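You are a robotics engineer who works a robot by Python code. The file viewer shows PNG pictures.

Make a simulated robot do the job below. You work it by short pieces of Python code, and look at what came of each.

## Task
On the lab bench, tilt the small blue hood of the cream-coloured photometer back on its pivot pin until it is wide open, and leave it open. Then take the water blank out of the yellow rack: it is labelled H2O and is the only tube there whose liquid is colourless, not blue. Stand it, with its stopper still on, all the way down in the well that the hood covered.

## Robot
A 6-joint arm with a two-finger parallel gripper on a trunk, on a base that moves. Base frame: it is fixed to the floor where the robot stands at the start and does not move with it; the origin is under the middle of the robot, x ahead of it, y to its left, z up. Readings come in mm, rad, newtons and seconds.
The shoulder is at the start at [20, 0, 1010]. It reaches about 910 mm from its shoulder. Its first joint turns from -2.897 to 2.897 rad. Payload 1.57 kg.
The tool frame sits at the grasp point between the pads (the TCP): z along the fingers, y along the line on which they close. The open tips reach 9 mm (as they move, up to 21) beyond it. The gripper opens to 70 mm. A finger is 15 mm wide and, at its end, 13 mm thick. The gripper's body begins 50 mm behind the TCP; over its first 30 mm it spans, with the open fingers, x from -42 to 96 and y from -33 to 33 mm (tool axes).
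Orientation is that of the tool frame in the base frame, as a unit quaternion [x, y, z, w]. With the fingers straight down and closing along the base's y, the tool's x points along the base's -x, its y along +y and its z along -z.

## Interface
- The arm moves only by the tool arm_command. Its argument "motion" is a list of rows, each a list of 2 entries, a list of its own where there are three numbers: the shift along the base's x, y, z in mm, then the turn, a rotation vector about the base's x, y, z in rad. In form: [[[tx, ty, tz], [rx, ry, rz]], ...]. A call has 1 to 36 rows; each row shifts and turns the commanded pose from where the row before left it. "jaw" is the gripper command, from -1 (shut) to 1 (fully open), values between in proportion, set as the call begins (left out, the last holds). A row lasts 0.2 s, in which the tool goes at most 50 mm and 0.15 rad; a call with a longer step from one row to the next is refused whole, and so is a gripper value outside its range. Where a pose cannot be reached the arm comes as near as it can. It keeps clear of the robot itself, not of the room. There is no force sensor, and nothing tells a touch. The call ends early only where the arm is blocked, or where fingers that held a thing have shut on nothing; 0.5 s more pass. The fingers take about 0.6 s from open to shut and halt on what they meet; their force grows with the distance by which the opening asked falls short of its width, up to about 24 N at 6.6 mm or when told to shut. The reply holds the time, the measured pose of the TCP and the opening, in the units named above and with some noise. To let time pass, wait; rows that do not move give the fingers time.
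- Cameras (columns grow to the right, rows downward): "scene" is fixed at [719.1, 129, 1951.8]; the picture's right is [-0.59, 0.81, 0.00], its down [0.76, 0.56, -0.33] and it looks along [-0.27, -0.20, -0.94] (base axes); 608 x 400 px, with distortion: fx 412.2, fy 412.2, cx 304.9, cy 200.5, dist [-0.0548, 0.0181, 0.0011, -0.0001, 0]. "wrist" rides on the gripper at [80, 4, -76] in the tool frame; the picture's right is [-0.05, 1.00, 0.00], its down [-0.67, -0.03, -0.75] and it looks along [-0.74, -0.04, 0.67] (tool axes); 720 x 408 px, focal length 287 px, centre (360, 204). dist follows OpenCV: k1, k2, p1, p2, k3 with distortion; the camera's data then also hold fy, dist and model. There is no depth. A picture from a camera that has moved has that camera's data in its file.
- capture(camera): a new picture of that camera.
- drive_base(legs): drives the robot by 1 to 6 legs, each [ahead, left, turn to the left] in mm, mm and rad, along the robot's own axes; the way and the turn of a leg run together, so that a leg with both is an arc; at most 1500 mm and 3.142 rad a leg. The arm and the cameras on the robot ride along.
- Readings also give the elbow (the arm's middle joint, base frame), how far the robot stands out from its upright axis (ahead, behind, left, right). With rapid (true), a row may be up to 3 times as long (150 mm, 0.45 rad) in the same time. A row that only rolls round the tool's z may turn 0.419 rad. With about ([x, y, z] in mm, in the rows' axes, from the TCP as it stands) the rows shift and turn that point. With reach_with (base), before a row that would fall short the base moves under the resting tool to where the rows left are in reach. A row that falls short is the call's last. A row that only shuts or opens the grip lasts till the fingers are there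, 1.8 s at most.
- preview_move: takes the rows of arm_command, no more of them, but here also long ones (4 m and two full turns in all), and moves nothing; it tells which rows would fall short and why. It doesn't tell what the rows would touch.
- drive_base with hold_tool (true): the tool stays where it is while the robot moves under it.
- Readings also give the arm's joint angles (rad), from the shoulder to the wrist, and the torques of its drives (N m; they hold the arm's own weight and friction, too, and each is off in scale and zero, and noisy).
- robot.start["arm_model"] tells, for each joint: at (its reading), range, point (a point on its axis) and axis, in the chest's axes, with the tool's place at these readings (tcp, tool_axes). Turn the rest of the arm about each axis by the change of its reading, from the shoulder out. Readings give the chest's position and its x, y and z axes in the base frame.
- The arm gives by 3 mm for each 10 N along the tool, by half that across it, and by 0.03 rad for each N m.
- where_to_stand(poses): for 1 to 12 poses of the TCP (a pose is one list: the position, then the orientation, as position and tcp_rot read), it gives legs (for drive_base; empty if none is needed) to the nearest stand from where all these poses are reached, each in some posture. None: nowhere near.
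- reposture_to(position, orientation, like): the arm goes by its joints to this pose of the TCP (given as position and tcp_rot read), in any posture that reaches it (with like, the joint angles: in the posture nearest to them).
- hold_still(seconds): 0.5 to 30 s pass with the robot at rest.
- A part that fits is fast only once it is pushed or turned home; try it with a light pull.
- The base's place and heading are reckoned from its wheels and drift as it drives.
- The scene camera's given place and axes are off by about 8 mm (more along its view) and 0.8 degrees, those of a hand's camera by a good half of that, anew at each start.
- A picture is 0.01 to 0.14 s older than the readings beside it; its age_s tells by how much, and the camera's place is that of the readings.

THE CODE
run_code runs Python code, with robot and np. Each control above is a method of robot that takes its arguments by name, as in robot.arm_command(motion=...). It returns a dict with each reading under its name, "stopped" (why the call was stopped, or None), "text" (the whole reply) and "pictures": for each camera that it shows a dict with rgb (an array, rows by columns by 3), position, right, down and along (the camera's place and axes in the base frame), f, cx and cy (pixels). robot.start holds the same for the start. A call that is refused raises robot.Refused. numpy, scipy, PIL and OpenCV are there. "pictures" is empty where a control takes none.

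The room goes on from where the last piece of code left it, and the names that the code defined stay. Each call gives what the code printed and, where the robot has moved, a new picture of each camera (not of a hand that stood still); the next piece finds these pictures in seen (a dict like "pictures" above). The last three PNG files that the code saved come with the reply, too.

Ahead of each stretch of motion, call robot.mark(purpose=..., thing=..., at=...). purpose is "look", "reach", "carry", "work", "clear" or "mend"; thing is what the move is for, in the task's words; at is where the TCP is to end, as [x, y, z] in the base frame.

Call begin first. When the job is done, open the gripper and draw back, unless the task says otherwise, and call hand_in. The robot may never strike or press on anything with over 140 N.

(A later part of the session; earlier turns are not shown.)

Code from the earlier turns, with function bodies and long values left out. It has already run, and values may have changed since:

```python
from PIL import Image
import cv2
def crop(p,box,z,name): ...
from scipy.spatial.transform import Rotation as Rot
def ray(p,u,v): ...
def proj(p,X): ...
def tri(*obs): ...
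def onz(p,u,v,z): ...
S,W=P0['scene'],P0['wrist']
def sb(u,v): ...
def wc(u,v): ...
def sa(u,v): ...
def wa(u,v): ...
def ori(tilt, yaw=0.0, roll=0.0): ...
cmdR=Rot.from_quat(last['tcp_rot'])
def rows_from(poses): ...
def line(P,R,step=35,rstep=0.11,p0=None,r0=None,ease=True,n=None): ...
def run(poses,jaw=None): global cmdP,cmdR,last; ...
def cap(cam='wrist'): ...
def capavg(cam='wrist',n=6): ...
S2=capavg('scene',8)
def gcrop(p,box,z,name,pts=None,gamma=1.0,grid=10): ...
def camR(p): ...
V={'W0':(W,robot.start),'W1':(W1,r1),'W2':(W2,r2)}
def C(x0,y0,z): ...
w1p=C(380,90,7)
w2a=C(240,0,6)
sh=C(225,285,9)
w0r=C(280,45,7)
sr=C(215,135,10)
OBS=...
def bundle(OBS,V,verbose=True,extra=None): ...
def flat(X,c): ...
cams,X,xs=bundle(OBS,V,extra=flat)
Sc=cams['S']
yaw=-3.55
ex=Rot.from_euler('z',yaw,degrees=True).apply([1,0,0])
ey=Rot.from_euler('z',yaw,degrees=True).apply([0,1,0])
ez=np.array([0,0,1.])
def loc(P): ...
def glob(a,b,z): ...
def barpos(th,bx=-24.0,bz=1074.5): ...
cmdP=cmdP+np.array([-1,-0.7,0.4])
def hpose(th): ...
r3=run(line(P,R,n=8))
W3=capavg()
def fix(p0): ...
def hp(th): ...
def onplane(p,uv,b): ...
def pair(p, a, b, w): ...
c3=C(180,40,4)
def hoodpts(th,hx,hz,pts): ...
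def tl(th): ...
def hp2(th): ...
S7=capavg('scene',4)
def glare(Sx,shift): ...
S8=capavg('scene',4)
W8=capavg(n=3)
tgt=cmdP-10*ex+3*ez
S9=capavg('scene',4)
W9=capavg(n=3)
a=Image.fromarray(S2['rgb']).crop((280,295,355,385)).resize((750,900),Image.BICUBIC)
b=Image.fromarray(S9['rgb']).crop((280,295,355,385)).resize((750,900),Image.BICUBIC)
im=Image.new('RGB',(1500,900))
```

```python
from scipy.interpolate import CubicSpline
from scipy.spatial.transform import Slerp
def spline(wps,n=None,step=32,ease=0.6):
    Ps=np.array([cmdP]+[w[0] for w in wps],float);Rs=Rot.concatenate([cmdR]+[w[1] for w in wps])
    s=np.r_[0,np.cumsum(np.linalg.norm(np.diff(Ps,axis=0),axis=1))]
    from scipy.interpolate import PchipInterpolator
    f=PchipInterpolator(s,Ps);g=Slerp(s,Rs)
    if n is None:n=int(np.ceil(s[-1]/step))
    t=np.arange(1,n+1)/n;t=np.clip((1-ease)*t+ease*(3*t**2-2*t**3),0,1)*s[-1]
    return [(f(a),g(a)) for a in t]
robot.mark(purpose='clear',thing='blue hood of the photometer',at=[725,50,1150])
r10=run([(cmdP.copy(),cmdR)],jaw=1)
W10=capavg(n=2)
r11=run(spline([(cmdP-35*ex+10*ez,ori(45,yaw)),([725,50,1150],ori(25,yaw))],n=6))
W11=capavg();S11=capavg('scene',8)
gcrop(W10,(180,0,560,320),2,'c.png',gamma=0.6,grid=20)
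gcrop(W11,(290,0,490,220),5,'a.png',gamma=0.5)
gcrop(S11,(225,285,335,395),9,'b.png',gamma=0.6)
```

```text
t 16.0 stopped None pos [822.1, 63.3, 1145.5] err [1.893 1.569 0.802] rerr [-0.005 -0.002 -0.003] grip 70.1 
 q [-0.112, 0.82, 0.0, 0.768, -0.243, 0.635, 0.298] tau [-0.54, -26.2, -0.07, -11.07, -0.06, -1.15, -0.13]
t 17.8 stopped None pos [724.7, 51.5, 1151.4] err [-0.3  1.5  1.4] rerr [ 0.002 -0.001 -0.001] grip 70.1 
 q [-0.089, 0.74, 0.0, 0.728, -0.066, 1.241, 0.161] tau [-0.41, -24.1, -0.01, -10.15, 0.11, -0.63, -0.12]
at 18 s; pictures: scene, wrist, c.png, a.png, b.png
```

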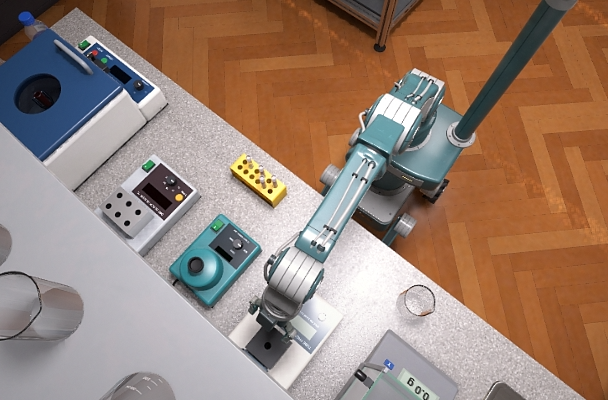

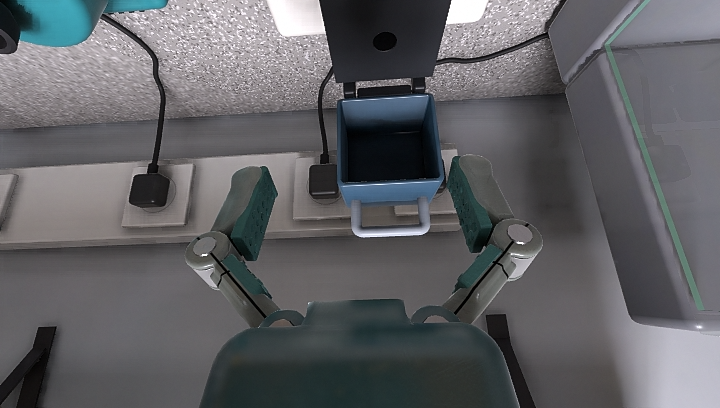

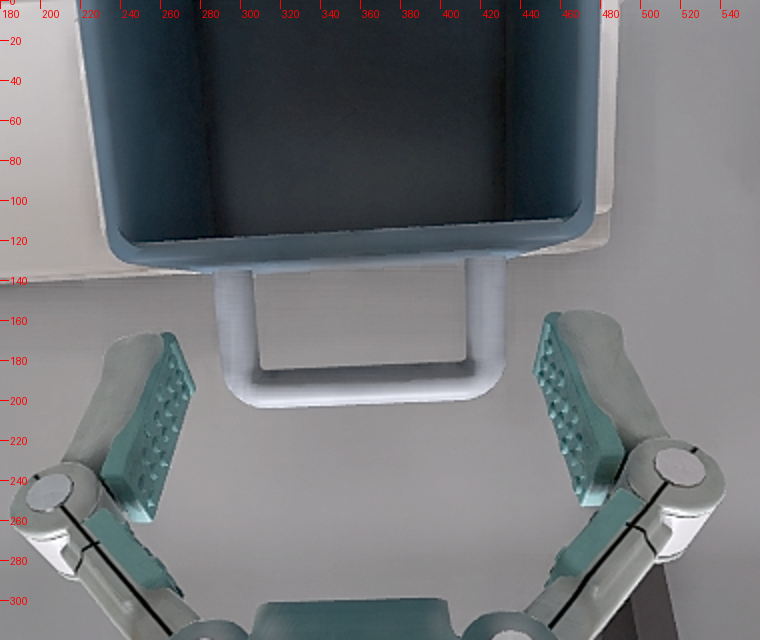

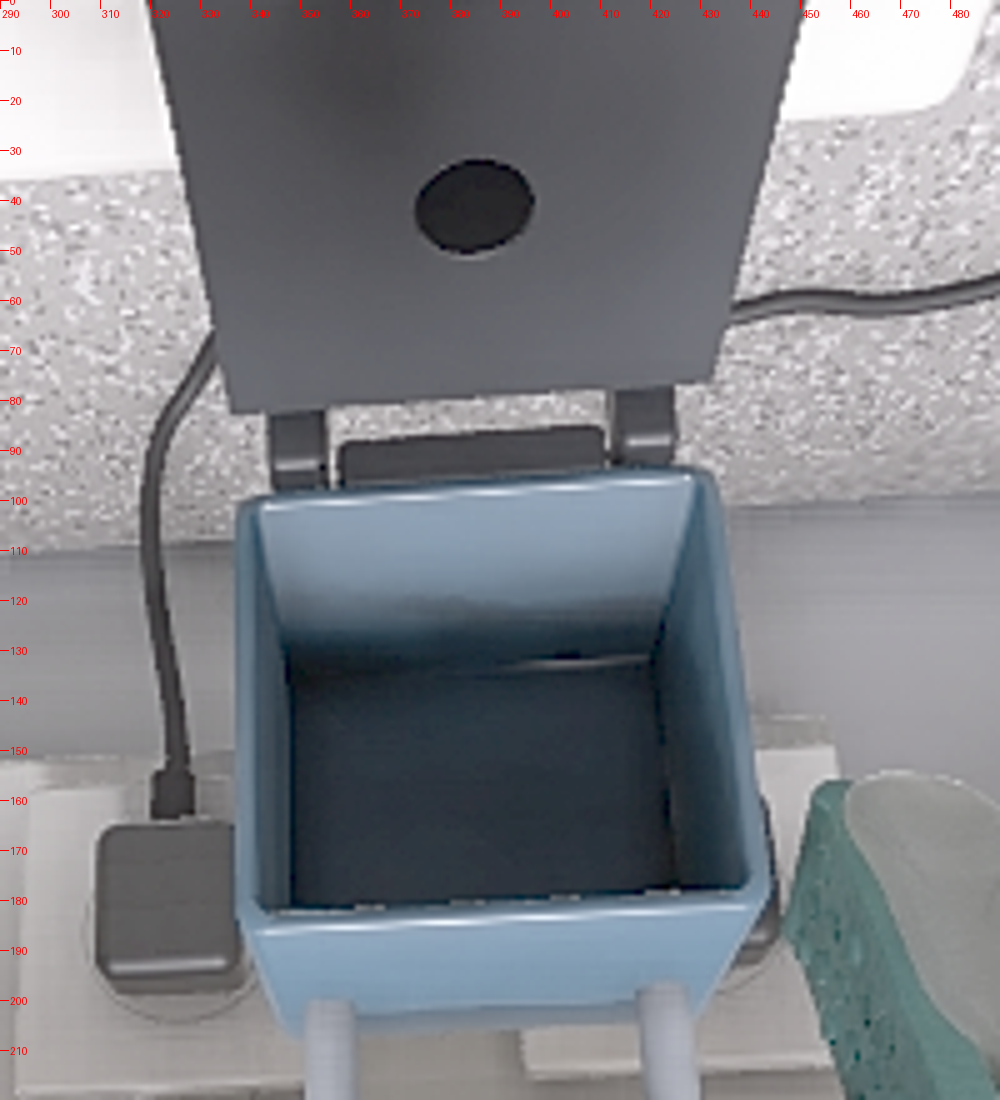

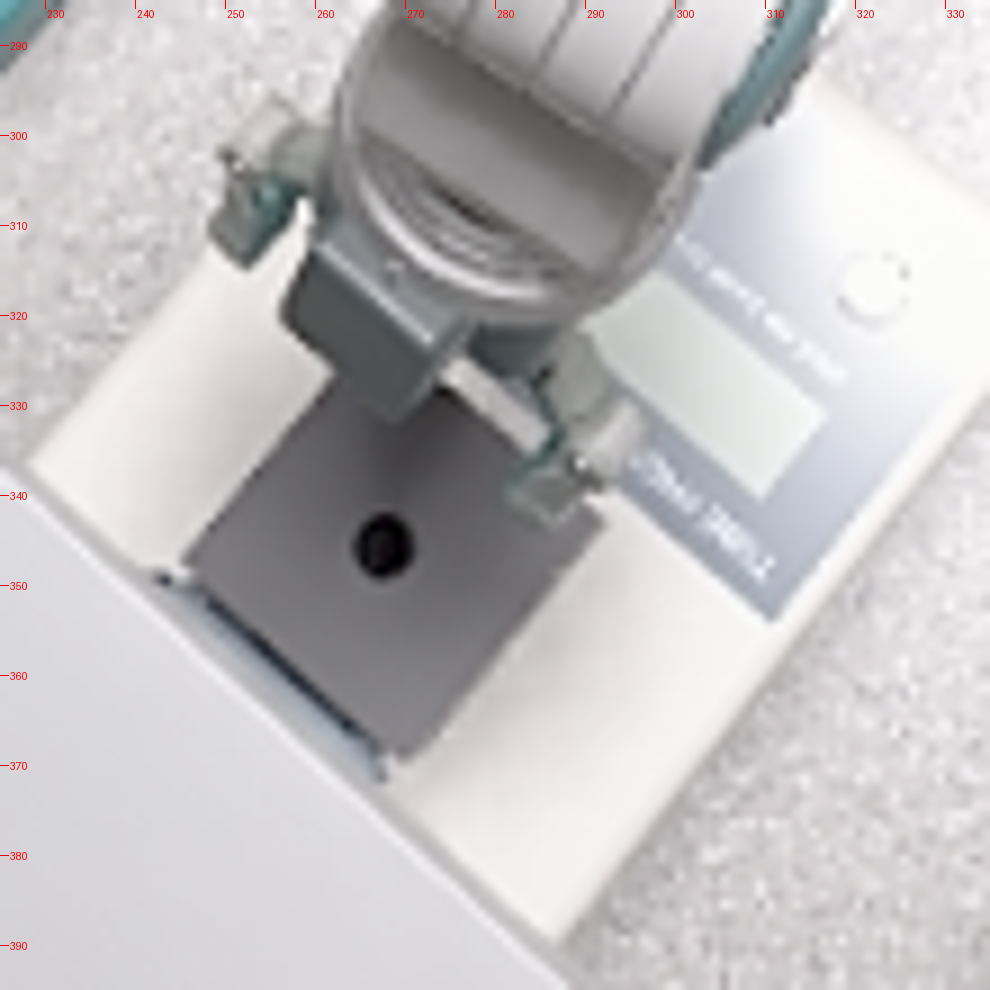

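```python
c11=C(290,0,5);F=fix(W11)
a=pair(F,c11(238,915),c11(768,890),68);d=pair(F,c11(237,505),c11(717,478),68)
print(a,d,np.degrees(np.arctan2(a[2]-d[2],d[0]-a[0])))
print('tower back',pair(F,c11(230,414),c11(712,381),70))
def blob(p,box,thr=None):
    g=p['rgb'][box[1]:box[3],box[0]:box[2]].astype(np.float32).mean(2)
    z=8;G=cv2.resize(g,None,fx=z,fy=z,interpolation=cv2.INTER_CUBIC)
    if thr is None: thr=(np.percentile(g,5)+np.median(np.r_[g[0],g[-1],g[:,0],g[:,-1]]))/2
    cs,_=cv2.findContours((G<thr).astype(np.uint8),cv2.RETR_EXTERNAL,cv2.CHAIN_APPROX_NONE)
    c=max(cs,key=cv2.contourArea)[:,0]
    return (c+0.5)/z+np.array(box[:2])
def circ(p,c,z):
    P=np.array([onz(p,u,v,z) for u,v in c[::3]])[:,:2]
    s=np.linalg.lstsq(np.c_[2*P,np.ones(len(P))],(P**2).sum(1),rcond=None)[0]
    return np.r_[s[:2],z],2*np.sqrt(s[2]+s[0]**2+s[1]**2)
cw=blob(W11,(366,25,404,58));cs_=blob(S11,(261,339,274,352))
for z in(1040,1042,1044):print(circ(F,cw,z),circ(Sc,cs_,z))
for q,s_ in [((230,414),(181,560)),((712,381),(405,765))]:
    print(tri((F,*c11(*q)),(Sc,*sh(*s_))))
```

```text
[  73.541   -1.467 1118.917] [  74.342   -1.196 1056.034] 89.27018638789701
tower back [  74.643   -1.164 1039.707]
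(array([ 764.795,   65.494, 1040.   ]), np.float64(14.177158445324928)) (array([ 765.802,   65.885, 1040.   ]), np.float64(14.34374672872807))
(array([ 762.868,   65.461, 1042.   ]), np.float64(13.983472449266015)) (array([ 765.699,   66.023, 1042.   ]), np.float64(14.312374443863357))
(array([ 760.94 ,   65.428, 1044.   ]), np.float64(13.789786453074983)) (array([ 765.595,   66.161, 1044.   ]), np.float64(14.281002158646364))
(array([ 796.757,   28.873, 1039.09 ]), [0.5, 0.5])
(array([ 801.305,   98.812, 1038.893]), [0.3, 0.3])
at 18 s; pictures: none, as the robot has not moved
```

```python
TT=28
print(robot.preview_move(motion=rows_from([([760,66,1150],ori(TT,yaw)),([760,66,1160],ori(TT,yaw))]))['text'])
robot.mark(purpose='reach',thing='water blank (H2O tube) in the yellow rack',at=[441,-247,1012])
r12=run(spline([([500,-170,1105],ori(27,yaw)),([415,-245.5,1062],ori(TT,yaw))],n=13),jaw=30/35-1)
W12=capavg();S12=capavg('scene',8)
gcrop(W12,(280,0,560,200),5,'a.png')
gcrop(S12,(215,130,305,220),10,'b.png')
```

```text
would fall short: row 2 (row 2: the arm is stretched; short by 7.0 mm and 0.0 rad; no clear posture reaches the last pose from here; it does with the base 100.0 mm ahead and 0.0 to the left; it does with the tool turned by [0.297, -0.384, 0.175] rad about the base axes; with reach_with the robot looks for a place from which the rows are in reach)
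t 21.3 stopped None pos [414.7, -243.5, 1061.3] err [-0.3  2.  -0.7] rerr [-0.002 -0.002  0.002] grip 30.1 
 q [0.661, 0.045, 0.0, 2.025, 0.422, 0.702, -0.874] tau [-0.64, -11.32, -0.03, -10.11, 0.35, -0.61, -0.05]
at 21 s; pictures: scene, wrist, a.png, b.png
```

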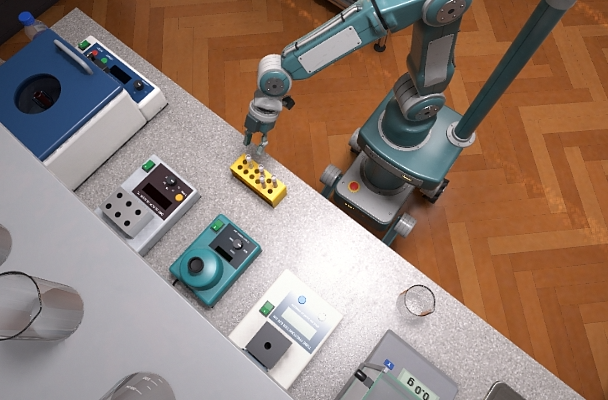

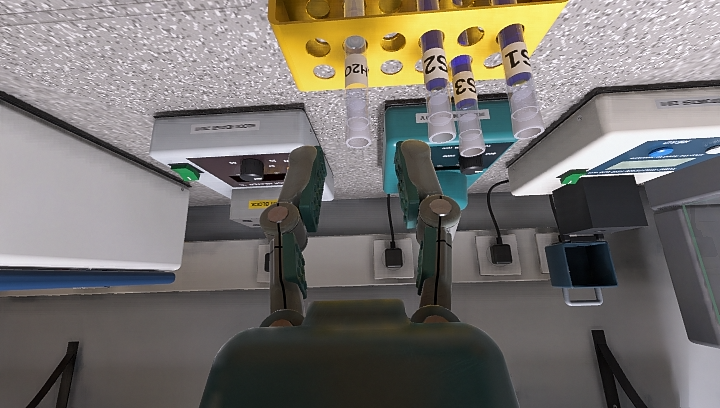

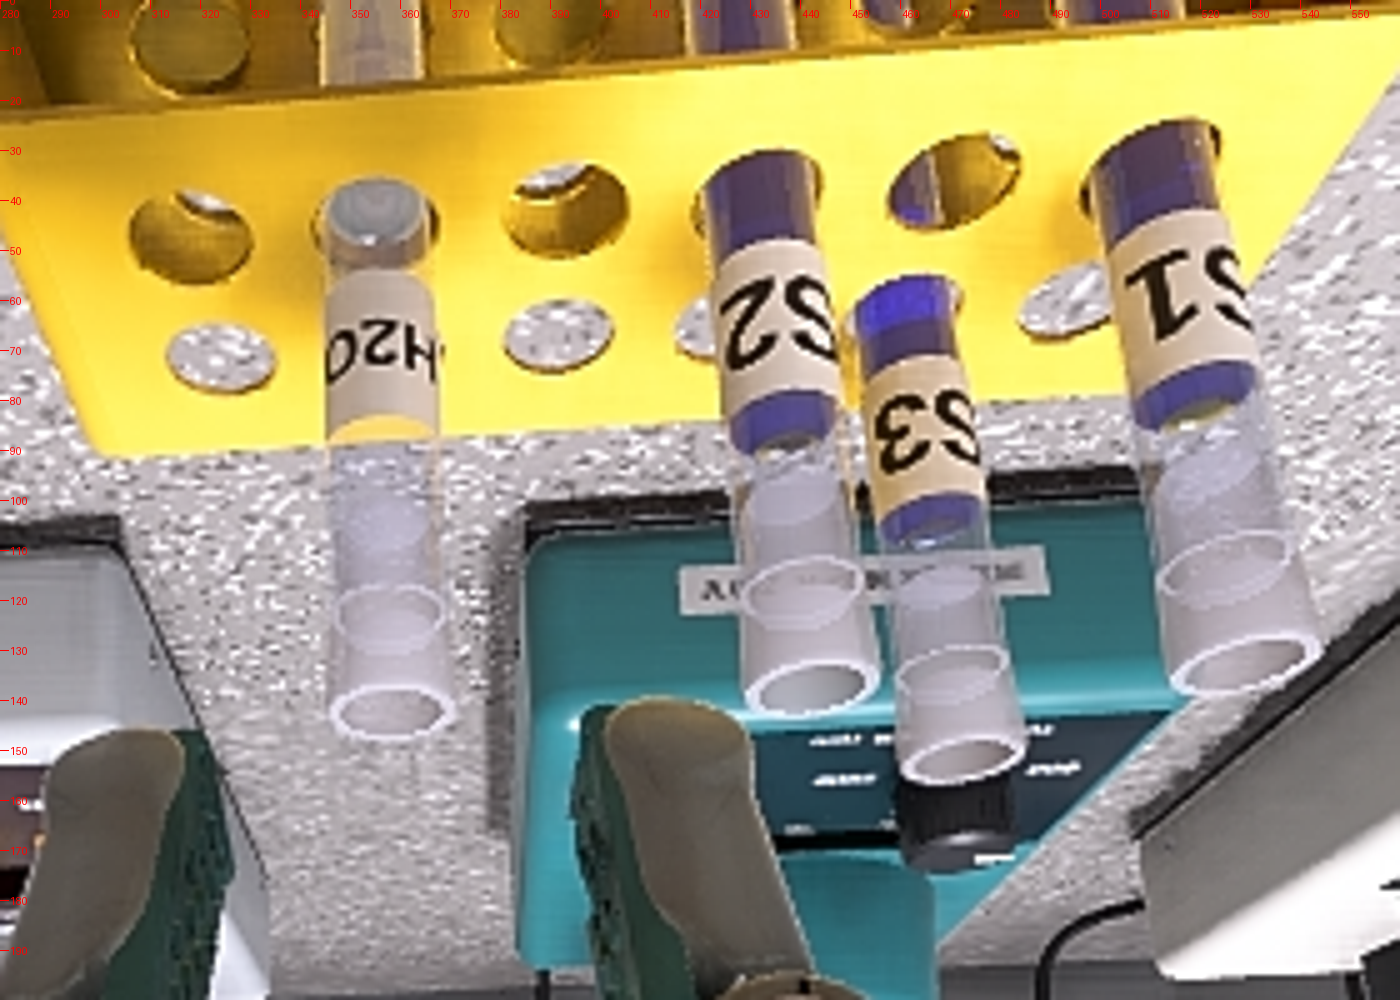

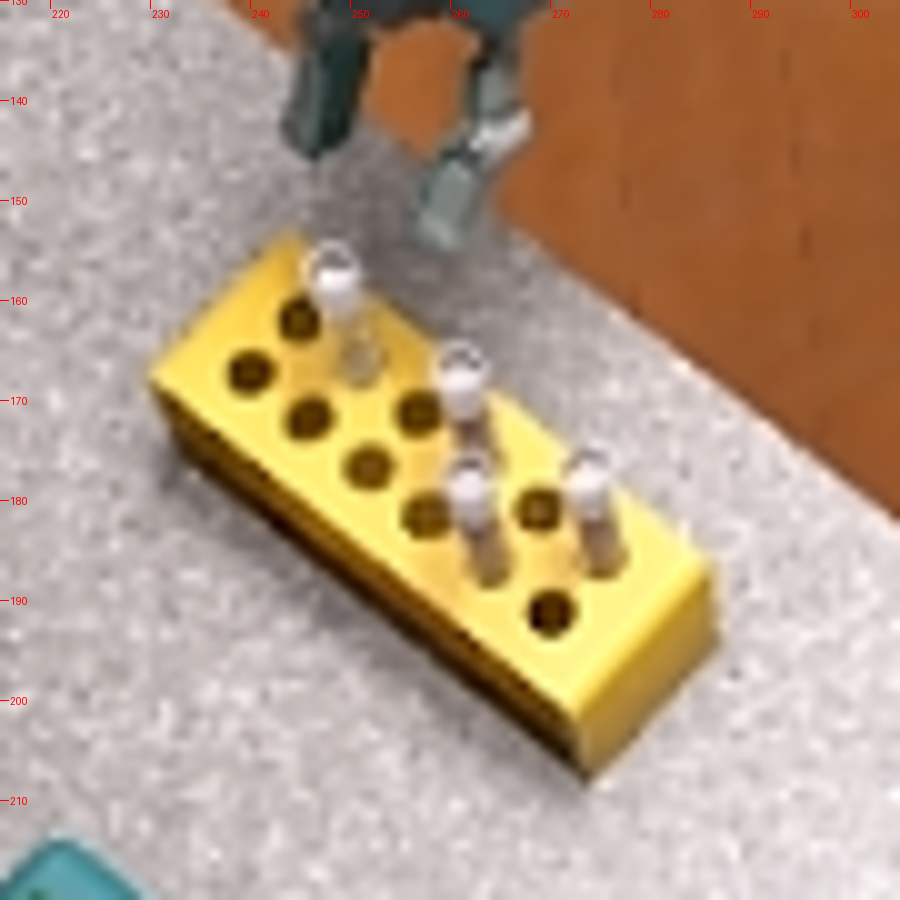

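```python
c12=C(280,0,5);s12=C(215,130,10)
V.update({'W3':(W3,r3),'W11':(W11,r11),'W12':(W12,r12)})
OBS['k1']['W12']=c12(191,238);OBS['k2']['W12']=c12(221,360);OBS['k3']['W12']=c12(955,182);OBS['k4']['W12']=c12(559,337);OBS['k5']['W12']=c12(565,210)
OBS['tube']['W12']=c12(392,713)
OBS['t2']={'S':sr(461,322),'W0':w0r(551,470),'W12':c12(812,689)}
OBS['t3']={'S':sr(467,430),'W0':w0r(661,563),'W12':c12(963,759)}
OBS['t1']={'S':sr(588,420),'W0':w0r(778,470),'W12':c12(1246,665)}
OBS['well']={'W11':tuple(proj(F,circ(F,cw,1040)[0])[0]),'S':tuple(proj(Sc,circ(Sc,cs_,1040)[0])[0])}
OBS['tb_r']={'W11':c11(230,414),'S':sh(181,560)};OBS['tb_l']={'W11':c11(712,381),'S':sh(405,765)}
OBS['brk'].update({'W3':(83.5,293.3),'W11':(47.5,326.7),'W12':(74,341.5)})
OBS['tw_tr0']={'W3':c3(389,289),'W2':w2a(540,692),'W1':w1p(384,513)}
OBS['tw_tl0']={'W3':c3(1020,252),'W2':w2a(996,672)}
def flat2(X,c):
    r=list(flat(X,c));g=['well','tb_r','tb_l','tw_tr0','tw_tl0'];z=np.array([X[n][2] for n in g]);return np.r_[r,(z-z.mean())/0.5]
cams,X,xs=bundle(OBS,V,extra=flat2)
Sc=cams['S'];F=cams['W12']
def rad_at(p,a,b,P):
    return np.linalg.norm(np.array(a)-np.array(b))/p['f']*((P-p['position'])@p['along'])
print('stopper dia',rad_at(F,c12(329,716),c12(456,710),X['tube']))
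def onx(p,uv,x):
    o,d=ray(p,*uv);return o+d*(x-o[0])/d[0]
m=onx(F,c12(390,613),X['tube'][0]);print('mouth',m,rad_at(F,c12(330,615),c12(450,610),m))
l=onx(F,c12(383,440),X['tube'][0]);print('label top',l,rad_at(F,c12(327,440),c12(439,434),l))
print('hole',onz(F,*c12(377,224),X['k1'][2]),rad_at(F,c12(129,240),c12(254,234),X['k1']))
```

```text
cost 585.3355009319816 scene [-1.627 -1.306  1.158 -0.001  0.003 -0.001] mount [-2.015  1.185 -0.371 -0.002  0.004  0.013] sd [1.051 0.3   1.243 0.002 0.003 0.002]
[[ 0.242 -0.021  0.385  0.    -0.001 -0.001]
 [-0.433  0.145 -0.229 -0.     0.    -0.   ]
 [-0.336 -0.536  0.019  0.001  0.    -0.001]
 [-0.031 -0.193 -0.334  0.     0.    -0.001]
 [ 0.278  0.31   0.723 -0.001 -0.001  0.001]
 [ 0.223  0.208 -0.357 -0.001  0.003  0.003]]
[[  8.543  46.02  -27.85 ]
 [  7.904  35.302   8.519]
 [ -6.983  35.082   8.229]
 [  5.182  38.206 -34.879]
 [ -9.161  37.458 -22.262]]
h1 [ 710.7 -377.5 1009.6] [1.9 1.2 1.5] {'W1': 0.1, 'W0': 0.1, 'S': 0.1}
h2 [ 746.9 -379.9 1009.7] [1.9 1.2 1.5] {'W1': 0.1, 'W0': 0.1, 'S': 0.1}
h3 [ 744.7 -413.7 1009.7] [1.9 1.3 1.5] {'W1': 0.1, 'W0': 0.1, 'S': 0.1}
h4 [ 706.9 -445.7 1009.7] [1.9 1.5 1.5] {'W1': 0.1, 'S': 0.1}
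h5 [ 743.  -447.8 1009.7] [1.9 1.5 1.5] {'W1': 0.0, 'S': 0.0}
yb [ 619.1 -342.   968.9] [1.9 1.2 1.7] {'W1': 0.0, 'W0': 0.1, 'S': 0.0}
p1 [ 575.5 -449.4  965. ] [1.9 1.3 1.5] {'W1': 0.1, 'W0': 0.1, 'S': 0.1}
p2 [ 582.4 -326.4  965.2] [1.8 1.  1.5] {'W1': 0.1, 'W0': 0.3, 'S': 0.2}
p3 [ 687.3 -332.8  965. ] [2.  1.1 1.5] {'W1': 0.0, 'W0': 0.3, 'S': 0.2}
v1 [ 594.4 -196.1  965. ] [1.8 0.8 1.3] {'W1': 0.1, 'W0': 0.2, 'S': 0.2}
v2 [ 599.6 -102.8  965.1] [1.8 0.7 1.3] {'W1': 0.1, 'W0': 0.2, 'S': 0.1}
v3 [ 674.8 -107.9  965.2] [1.8 0.8 1.3] {'W1': 0.7, 'W0': 0.3, 'S': 0.1, 'W2': 0.6}
v4 [ 669.2 -200.3  965.1] [1.8 1.  1.2] {'W1': 0.4, 'W0': 0.4, 'S': 0.1, 'W2': 0.1}
cup [ 723.4 -172.  1034.8] [1.8 0.9 1.3] {'W1': 0.8, 'W0': 0.2, 'S': 0.5, 'W2': 0.3}
disp1 [690.8  45.9 970.2] [2.  0.7 1.4] {'W1': 0.3, 'W2': 0.1}
disp2 [695.9 130.9 970.3] [2.  0.8 1.3] {'W1': 0.3, 'W2': 0.3, 'W0': 0.2, 'S': 0.3}
disp3 [669.  132.7 970.1] [1.9 0.9 1.3] {'W1': 0.3, 'W0': 0.2, 'S': 0.1}
disp4 [663.7  47.4 970.1] [1.9 0.8 1.3] {'W1': 0.0, 'S': 0.0}
pan1 [710.2  24.5 970.3] [1.9 0.7 1.3] {'W1': 0.3, 'W2': 0.2, 'S': 0.0}
pan2 [717.9 150.6 970.1] [2.  0.8 1.3] {'W1': 0.3, 'W2': 0.1, 'W0': 0.1, 'S': 0.1}
tw_br [718.7  33.9 970.2] [2.1 0.7 1.4] {'W1': 0.3, 'W2': 0.2}
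tw_bl [722.7 103.6 970.1] [2.1 0.8 1.4] {'W1': 0.1, 'W2': 0.2, 'W0': 0.3}
tw_tr [ 719.1   34.3 1042.5] [2.4 0.7 1.6] {'W1': 0.1, 'W2': 0.1}
hood_fr [ 721.7   35.  1092.1] [1.9 0.6 1.1] {'W1': 0.1, 'W2': 0.2, 'S': 0.3}
hood_br [ 786.3   30.6 1092.9] [1.9 0.7 1.1] {'W1': 0.2, 'W2': 0.2, 'S': 0.2}
hood_fl [ 724.3  102.4 1091.9] [1.9 0.7 1.1] {'W2': 0.3, 'S': 0.3, 'W0': 1.7}
hood_bl [ 791.    99.3 1092.1] [2.1 0.8 1.2] {'W2': 0.2, 'S': 0.5}
hd_r [ 696.    45.7 1074.8] [2.1 0.7 1.3] {'W2': 0.2, 'S': 0.5}
hd_l [ 698.2   94.6 1074.8] [1.9 0.6 1.2] {'W2': 0.0, 'S': 0.0}
hd_rr [ 721.1   43.5 1074.5] [2.4 0.6 1.4] {'W2': 0.1, 'W1': 0.2}
bb [633.   63.9 974. ] [1.9 0.8 1.6] {'W0': 0.1, 'W1': 0.1, 'S': 0.0}
wb [636.1 123.1 974.7] [2.  0.9 1.6] {'W0': 0.2, 'W1': 0.1, 'S': 0.1}
sw [704.5   9.7 979.9] [2.  0.7 1.5] {'W1': 0.5, 'W2': 0.3, 'S': 0.2}
k1 [ 442.4 -267.5  968.3] [1.8 0.7 1.4] {'S': 0.3, 'W0': 0.3, 'W12': 0.2}
k2 [ 462.1 -268.8  968.3] [1.9 0.7 1.4] {'S': 0.3, 'W0': 0.2, 'W12': 0.1}
k3 [ 447.4 -183.7  968.2] [1.8 0.7 1.4] {'S': 0.2, 'W0': 0.2, 'W12': 0.1}
k4 [ 464.6 -226.8  968.3] [1.9 0.6 1.4] {'S': 0.3, 'W0': 0.3, 'W12': 0.1}
k5 [ 444.9 -225.9  968.2] [1.8 0.6 1.4] {'S': 0.1, 'W0': 0.1, 'W12': 0.1}
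tube [ 443.8 -246.8 1027.3] [1.8 0.6 1.2] {'S': 0.5, 'W0': 0.2, 'W12': 0.1}
rackb [ 433.1 -139.8  911.5] [2.  0.9 2.4] {'S': 0.2, 'W0': 0.1}
brk [ 983.1 -402.3 1220.2] [3.3 3.7 1.7] {'W1': 1.1, 'W2': 0.1, 'W3': 0.2, 'W11': 0.4, 'W12': 247.1}
t2 [ 446.3 -204.9 1027.2] [1.7 0.6 1.2] {'S': 0.5, 'W0': 0.3, 'W12': 0.2}
t3 [ 467.5 -185.1 1026.9] [1.7 0.6 1.2] {'S': 0.2, 'W0': 0.2, 'W12': 0.1}
t1 [ 448.8 -163.  1027.3] [1.6 0.6 1.2] {'S': 0.2, 'W0': 0.0, 'W12': 0.0}
well [ 762.8   65.7 1041.6] [1.8 0.7 1.2] {'W11': 0.0, 'S': 0.1}
tb_r [ 793.6   29.1 1041.6] [1.9 0.8 1.2] {'W11': 0.0, 'S': 0.1}
tb_l [ 797.8   98.4 1041.5] [1.9 0.8 1.2] {'W11': 0.1, 'S': 0.2}
tw_tr0 [ 718.4   34.2 1041.5] [1.9 0.6 1.1] {'W3': 0.1, 'W2': 0.3, 'W1': 0.2}
tw_tl0 [ 722.9  103.6 1041.7] [2.2 0.7 1.1] {'W3': 0.1, 'W2': 0.2}
stopper dia 12.82384680985412
mouth [ 443.814 -246.679 1016.13 ] 12.344282857089166
label top [ 443.814 -246.801  995.647] 11.924361861879236
hole [ 443.586 -246.635  968.266] 13.969610642227615
at 21 s; pictures: none, as the robot has not moved
```

```python
del OBS['brk']['W12']
cams,X,xs=bundle(OBS,V,extra=flat2,verbose=False)
Sc=cams['S'];T=cams['T'];print(xs[:12],X['tube'],X['well'],X['k1'])
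def tool_y(uv,y):
    o,d=ray(T,*uv);return o+d*(y-o[1])/d[1]
print('tips',tool_y(c12(203,732),-15),tool_y(c12(583,706),15),tool_y(c12(233,868),-15),tool_y(c12(571,832),15))
TT=29;RG=ori(TT,yaw)
Gt=np.array([0,0,15.0])
G=X['tube']-ez*(11.2+16)
PG=G-RG.apply(Gt);print(PG)
bias=np.array([-0.2,1.7,-0.3])
robot.mark(purpose='reach',thing='water blank (H2O tube) in the yellow rack',at=PG.tolist())
r13=run(line(PG-bias,RG,n=5))
W13=capavg()
gcrop(W13,(270,40,450,260),5,'a.png',pts=proj(T,[Gt+RG.inv().apply(ez*h) for h in(-40,-20,0,16,27.2)]),gamma=0.8)
```

```text
[-1.831 -1.216  1.412 -0.001  0.002 -0.    -2.167  1.18  -0.065 -0.002  0.001  0.013] [ 444.648 -246.99  1027.416] [ 763.352   65.759 1041.874] [ 443.291 -267.802  968.379]
tips [  9.209 -15.     17.159] [10.023 15.    16.763] [ -6.1   -15.     18.077] [-8.1   15.    22.938]
[ 437.39  -246.54  1013.335]
t 22.7 stopped None pos [438.8, -245.0, 1014.3] err [1.21  3.24  0.665] rerr [-0.003  0.007  0.001] grip 30.1 
 q [0.632, 0.152, 0.0, 2.047, 0.499, 0.567, -0.946] tau [-0.51, -13.87, -0.12, -9.39, 0.44, -0.51, -0.11]
at 23 s; pictures: scene, wrist, a.png
```

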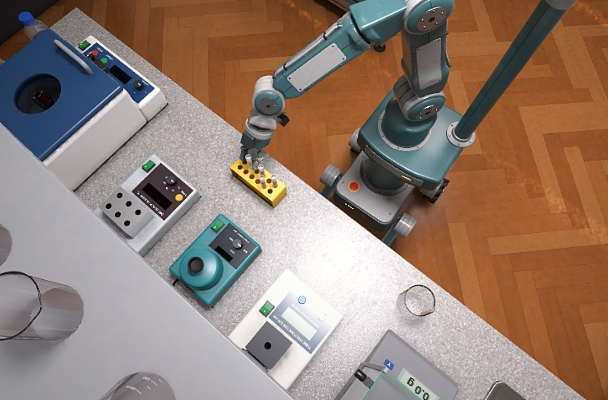

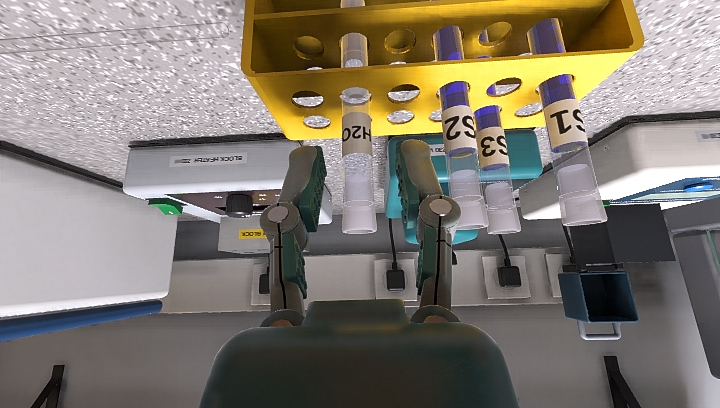

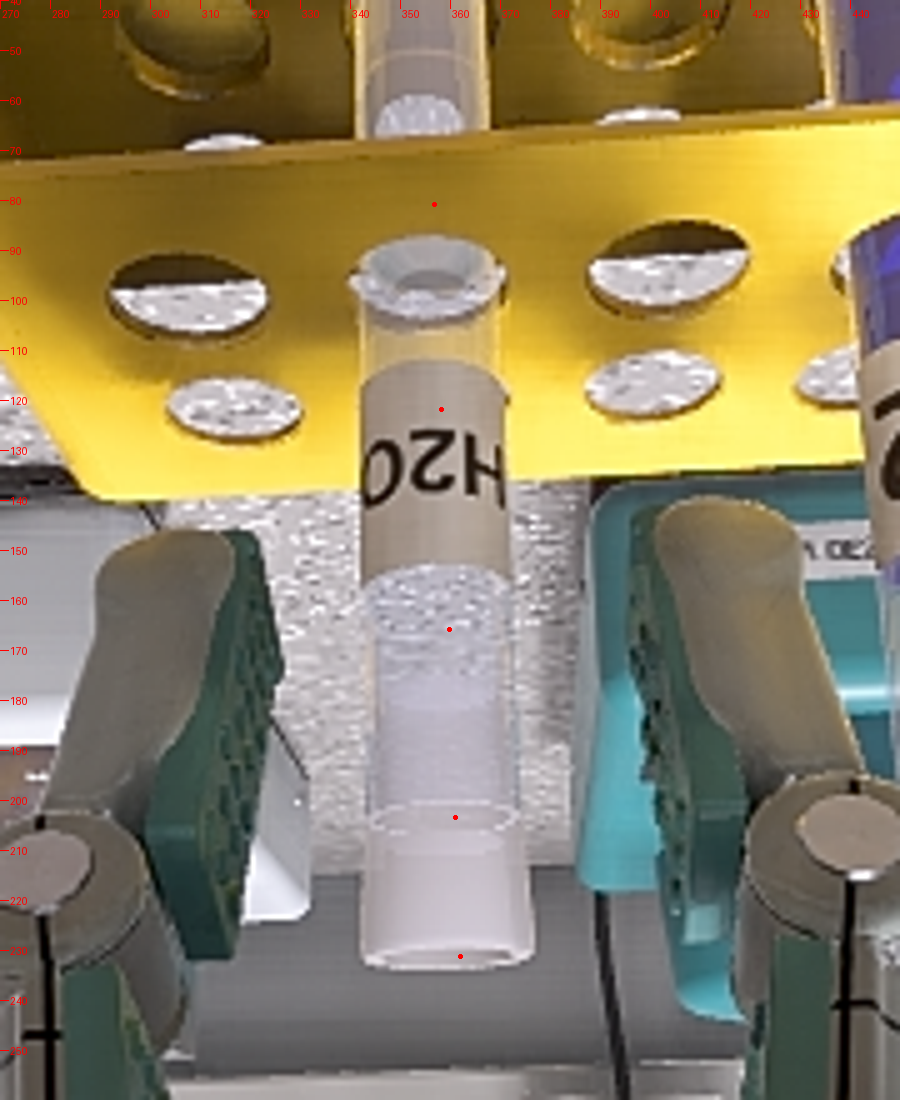

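```python
r14=run([(cmdP+[-1.2,-1.0,-0.3],cmdR),(cmdP+[-1.2,-1.0,-0.3],cmdR)],jaw=7.0/35-1)
W14=capavg()
gcrop(W14,(270,0,450,260),5,'a.png',pts=proj(T,[Gt+RG.inv().apply(ez*h) for h in(-78,-60,-40,-20,0,16,27.2)]),gamma=0.8)
```

```text
t 23.6 stopped None pos [436.8, -245.5, 1014.8] err [0.41  3.74  1.465] rerr [-0.004 -0.004 -0.001] grip 12.3 
 q [0.639, 0.145, 0.0, 2.056, 0.522, 0.56, -0.972] tau [0.23, -12.33, -0.06, -9.31, 0.28, -0.39, -0.05]
at 24 s; pictures: scene, wrist, a.png
```

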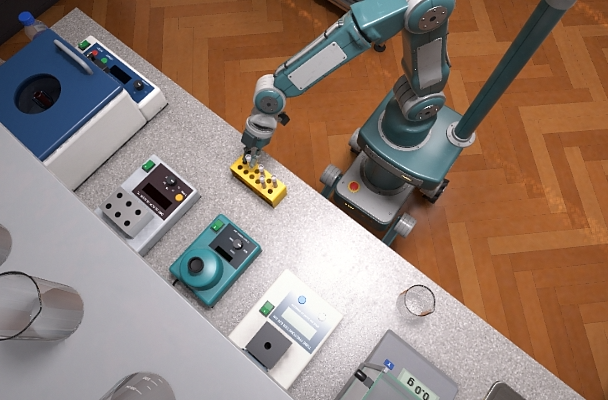

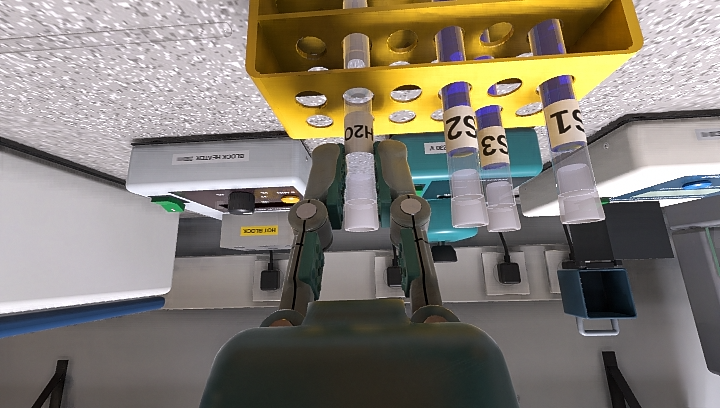

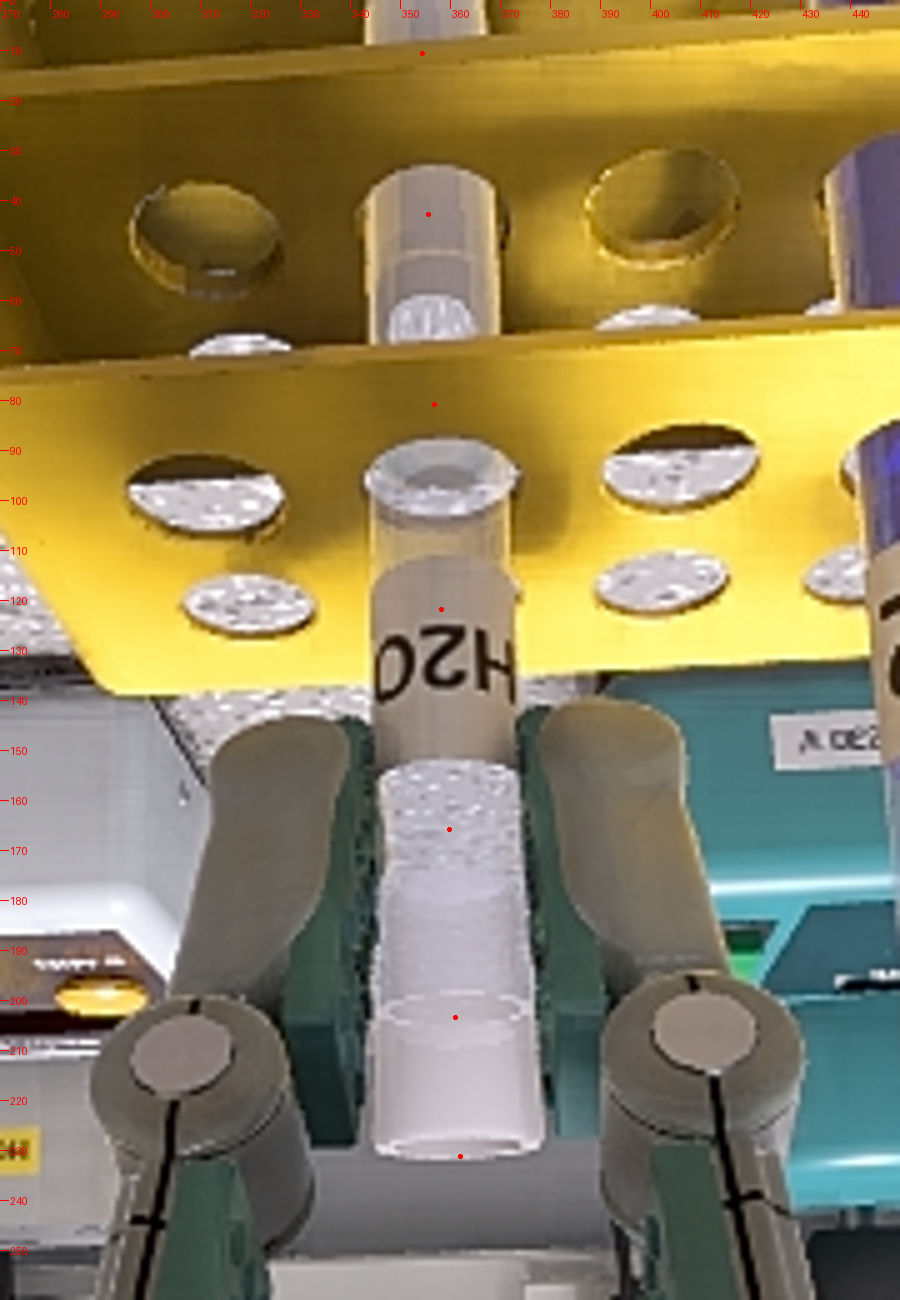

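```python
robot.mark(purpose='carry',thing='water blank (H2O tube) to the photometer well',at=[756,66,1070])
r15=run(line(cmdP+[0,0,85],cmdR,n=7))
W15=capavg()
gcrop(W15,(270,0,450,260),5,'a.png',pts=proj(T,[Gt+RG.inv().apply(ez*h) for h in(-78,-60,-40,-20,0,16,27.2)]),gamma=1)
```

```text
t 26.0 stopped None pos [435.0, -247.7, 1100.0] err [-1.39   1.54   1.665] rerr [ 0.001 -0.004  0.002] grip 12.3 
 q [0.644, 0.054, 0.0, 1.911, 0.391, 0.778, -0.806] tau [-0.13, -11.87, -0.07, -10.59, 0.52, -0.6, -0.1]
at 26 s; pictures: scene, wrist, a.png
```

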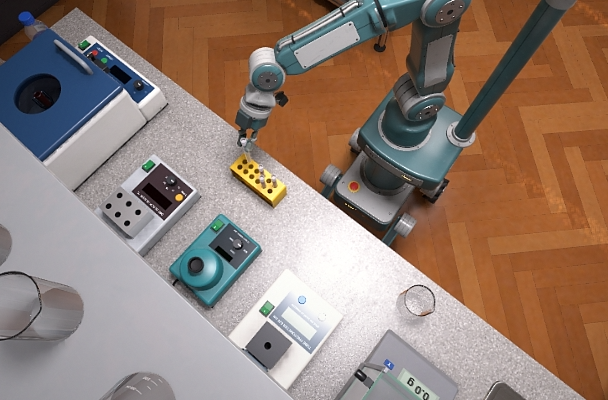

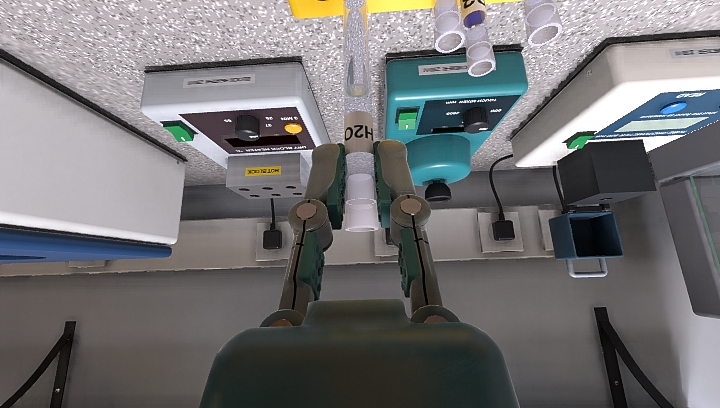

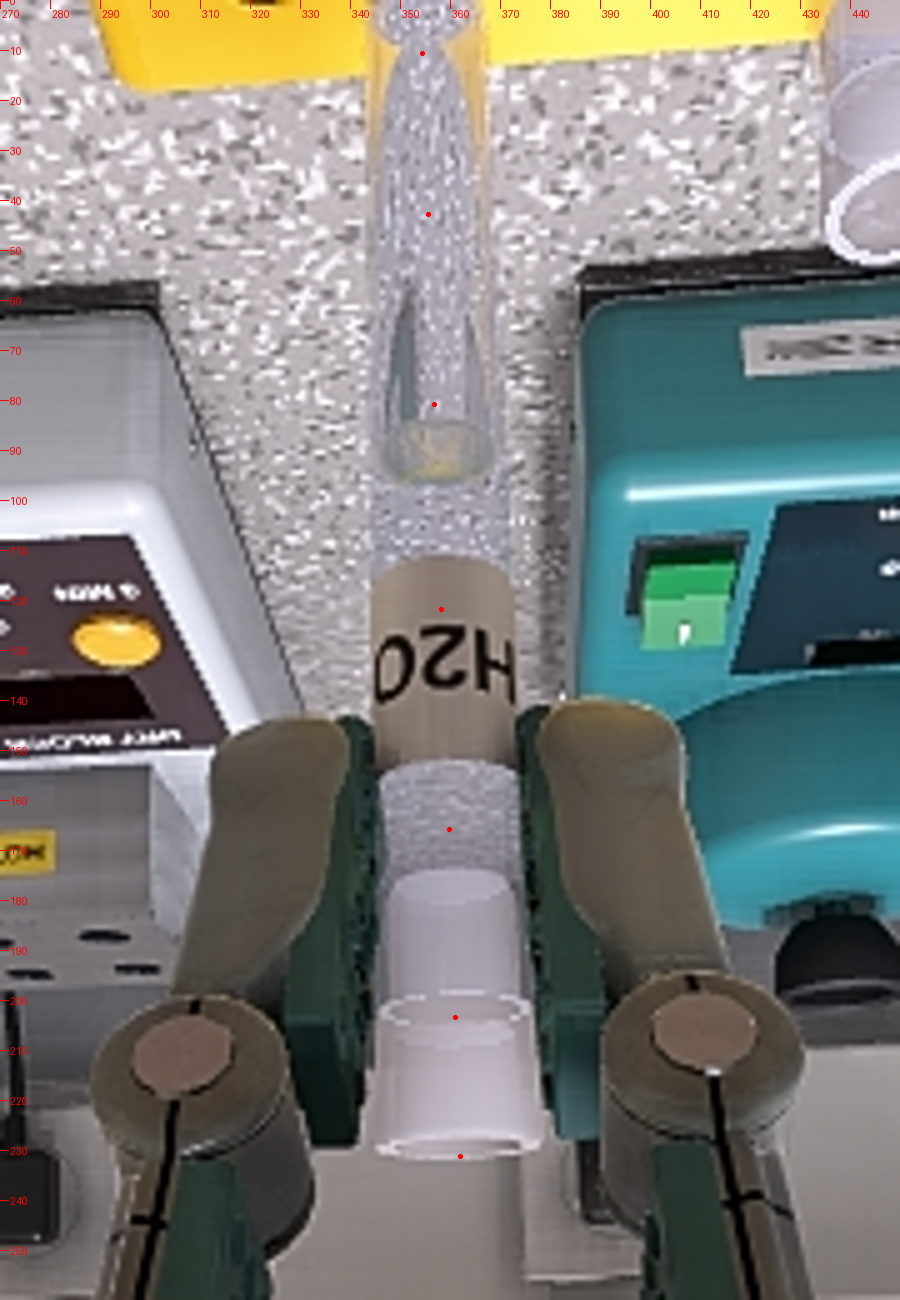

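```python
S15=capavg('scene',8)
r16=run(spline([([490,-195,1150],RG),([730,42,1157],RG)],n=15))
W16=capavg();S16=capavg('scene',8)
gcrop(W16,(300,0,500,130),7,'a.png',pts=np.r_[proj(T,[Gt+RG.inv().apply(ez*h) for h in(-78,-60,-40,-20,0,16,27.2)]),proj(fix(W16),[X['well'],X['tb_r'],X['tb_l']])],gamma=0.55)
Rt=Rot.from_quat(r15['tcp_rot'])
gcrop(S15,(225,120,285,190),14,'b.png',pts=proj(Sc,[np.array(r15['position'])+Rt.apply(Gt)+ez*h for h in (27,-84)]))
```

```text
t 30.0 stopped None pos [728.9, 43.1, 1157.0] err [-1.1  1.1  0. ] rerr [-0.001 -0.004  0.002] grip 12.3 
 q [-0.077, 0.696, 0.0, 0.806, -0.075, 1.134, 0.154] tau [-0.16, -24.17, 0.19, -10.41, 0.06, -0.82, -0.13]
at 30 s; pictures: scene, wrist, a.png, b.png
```

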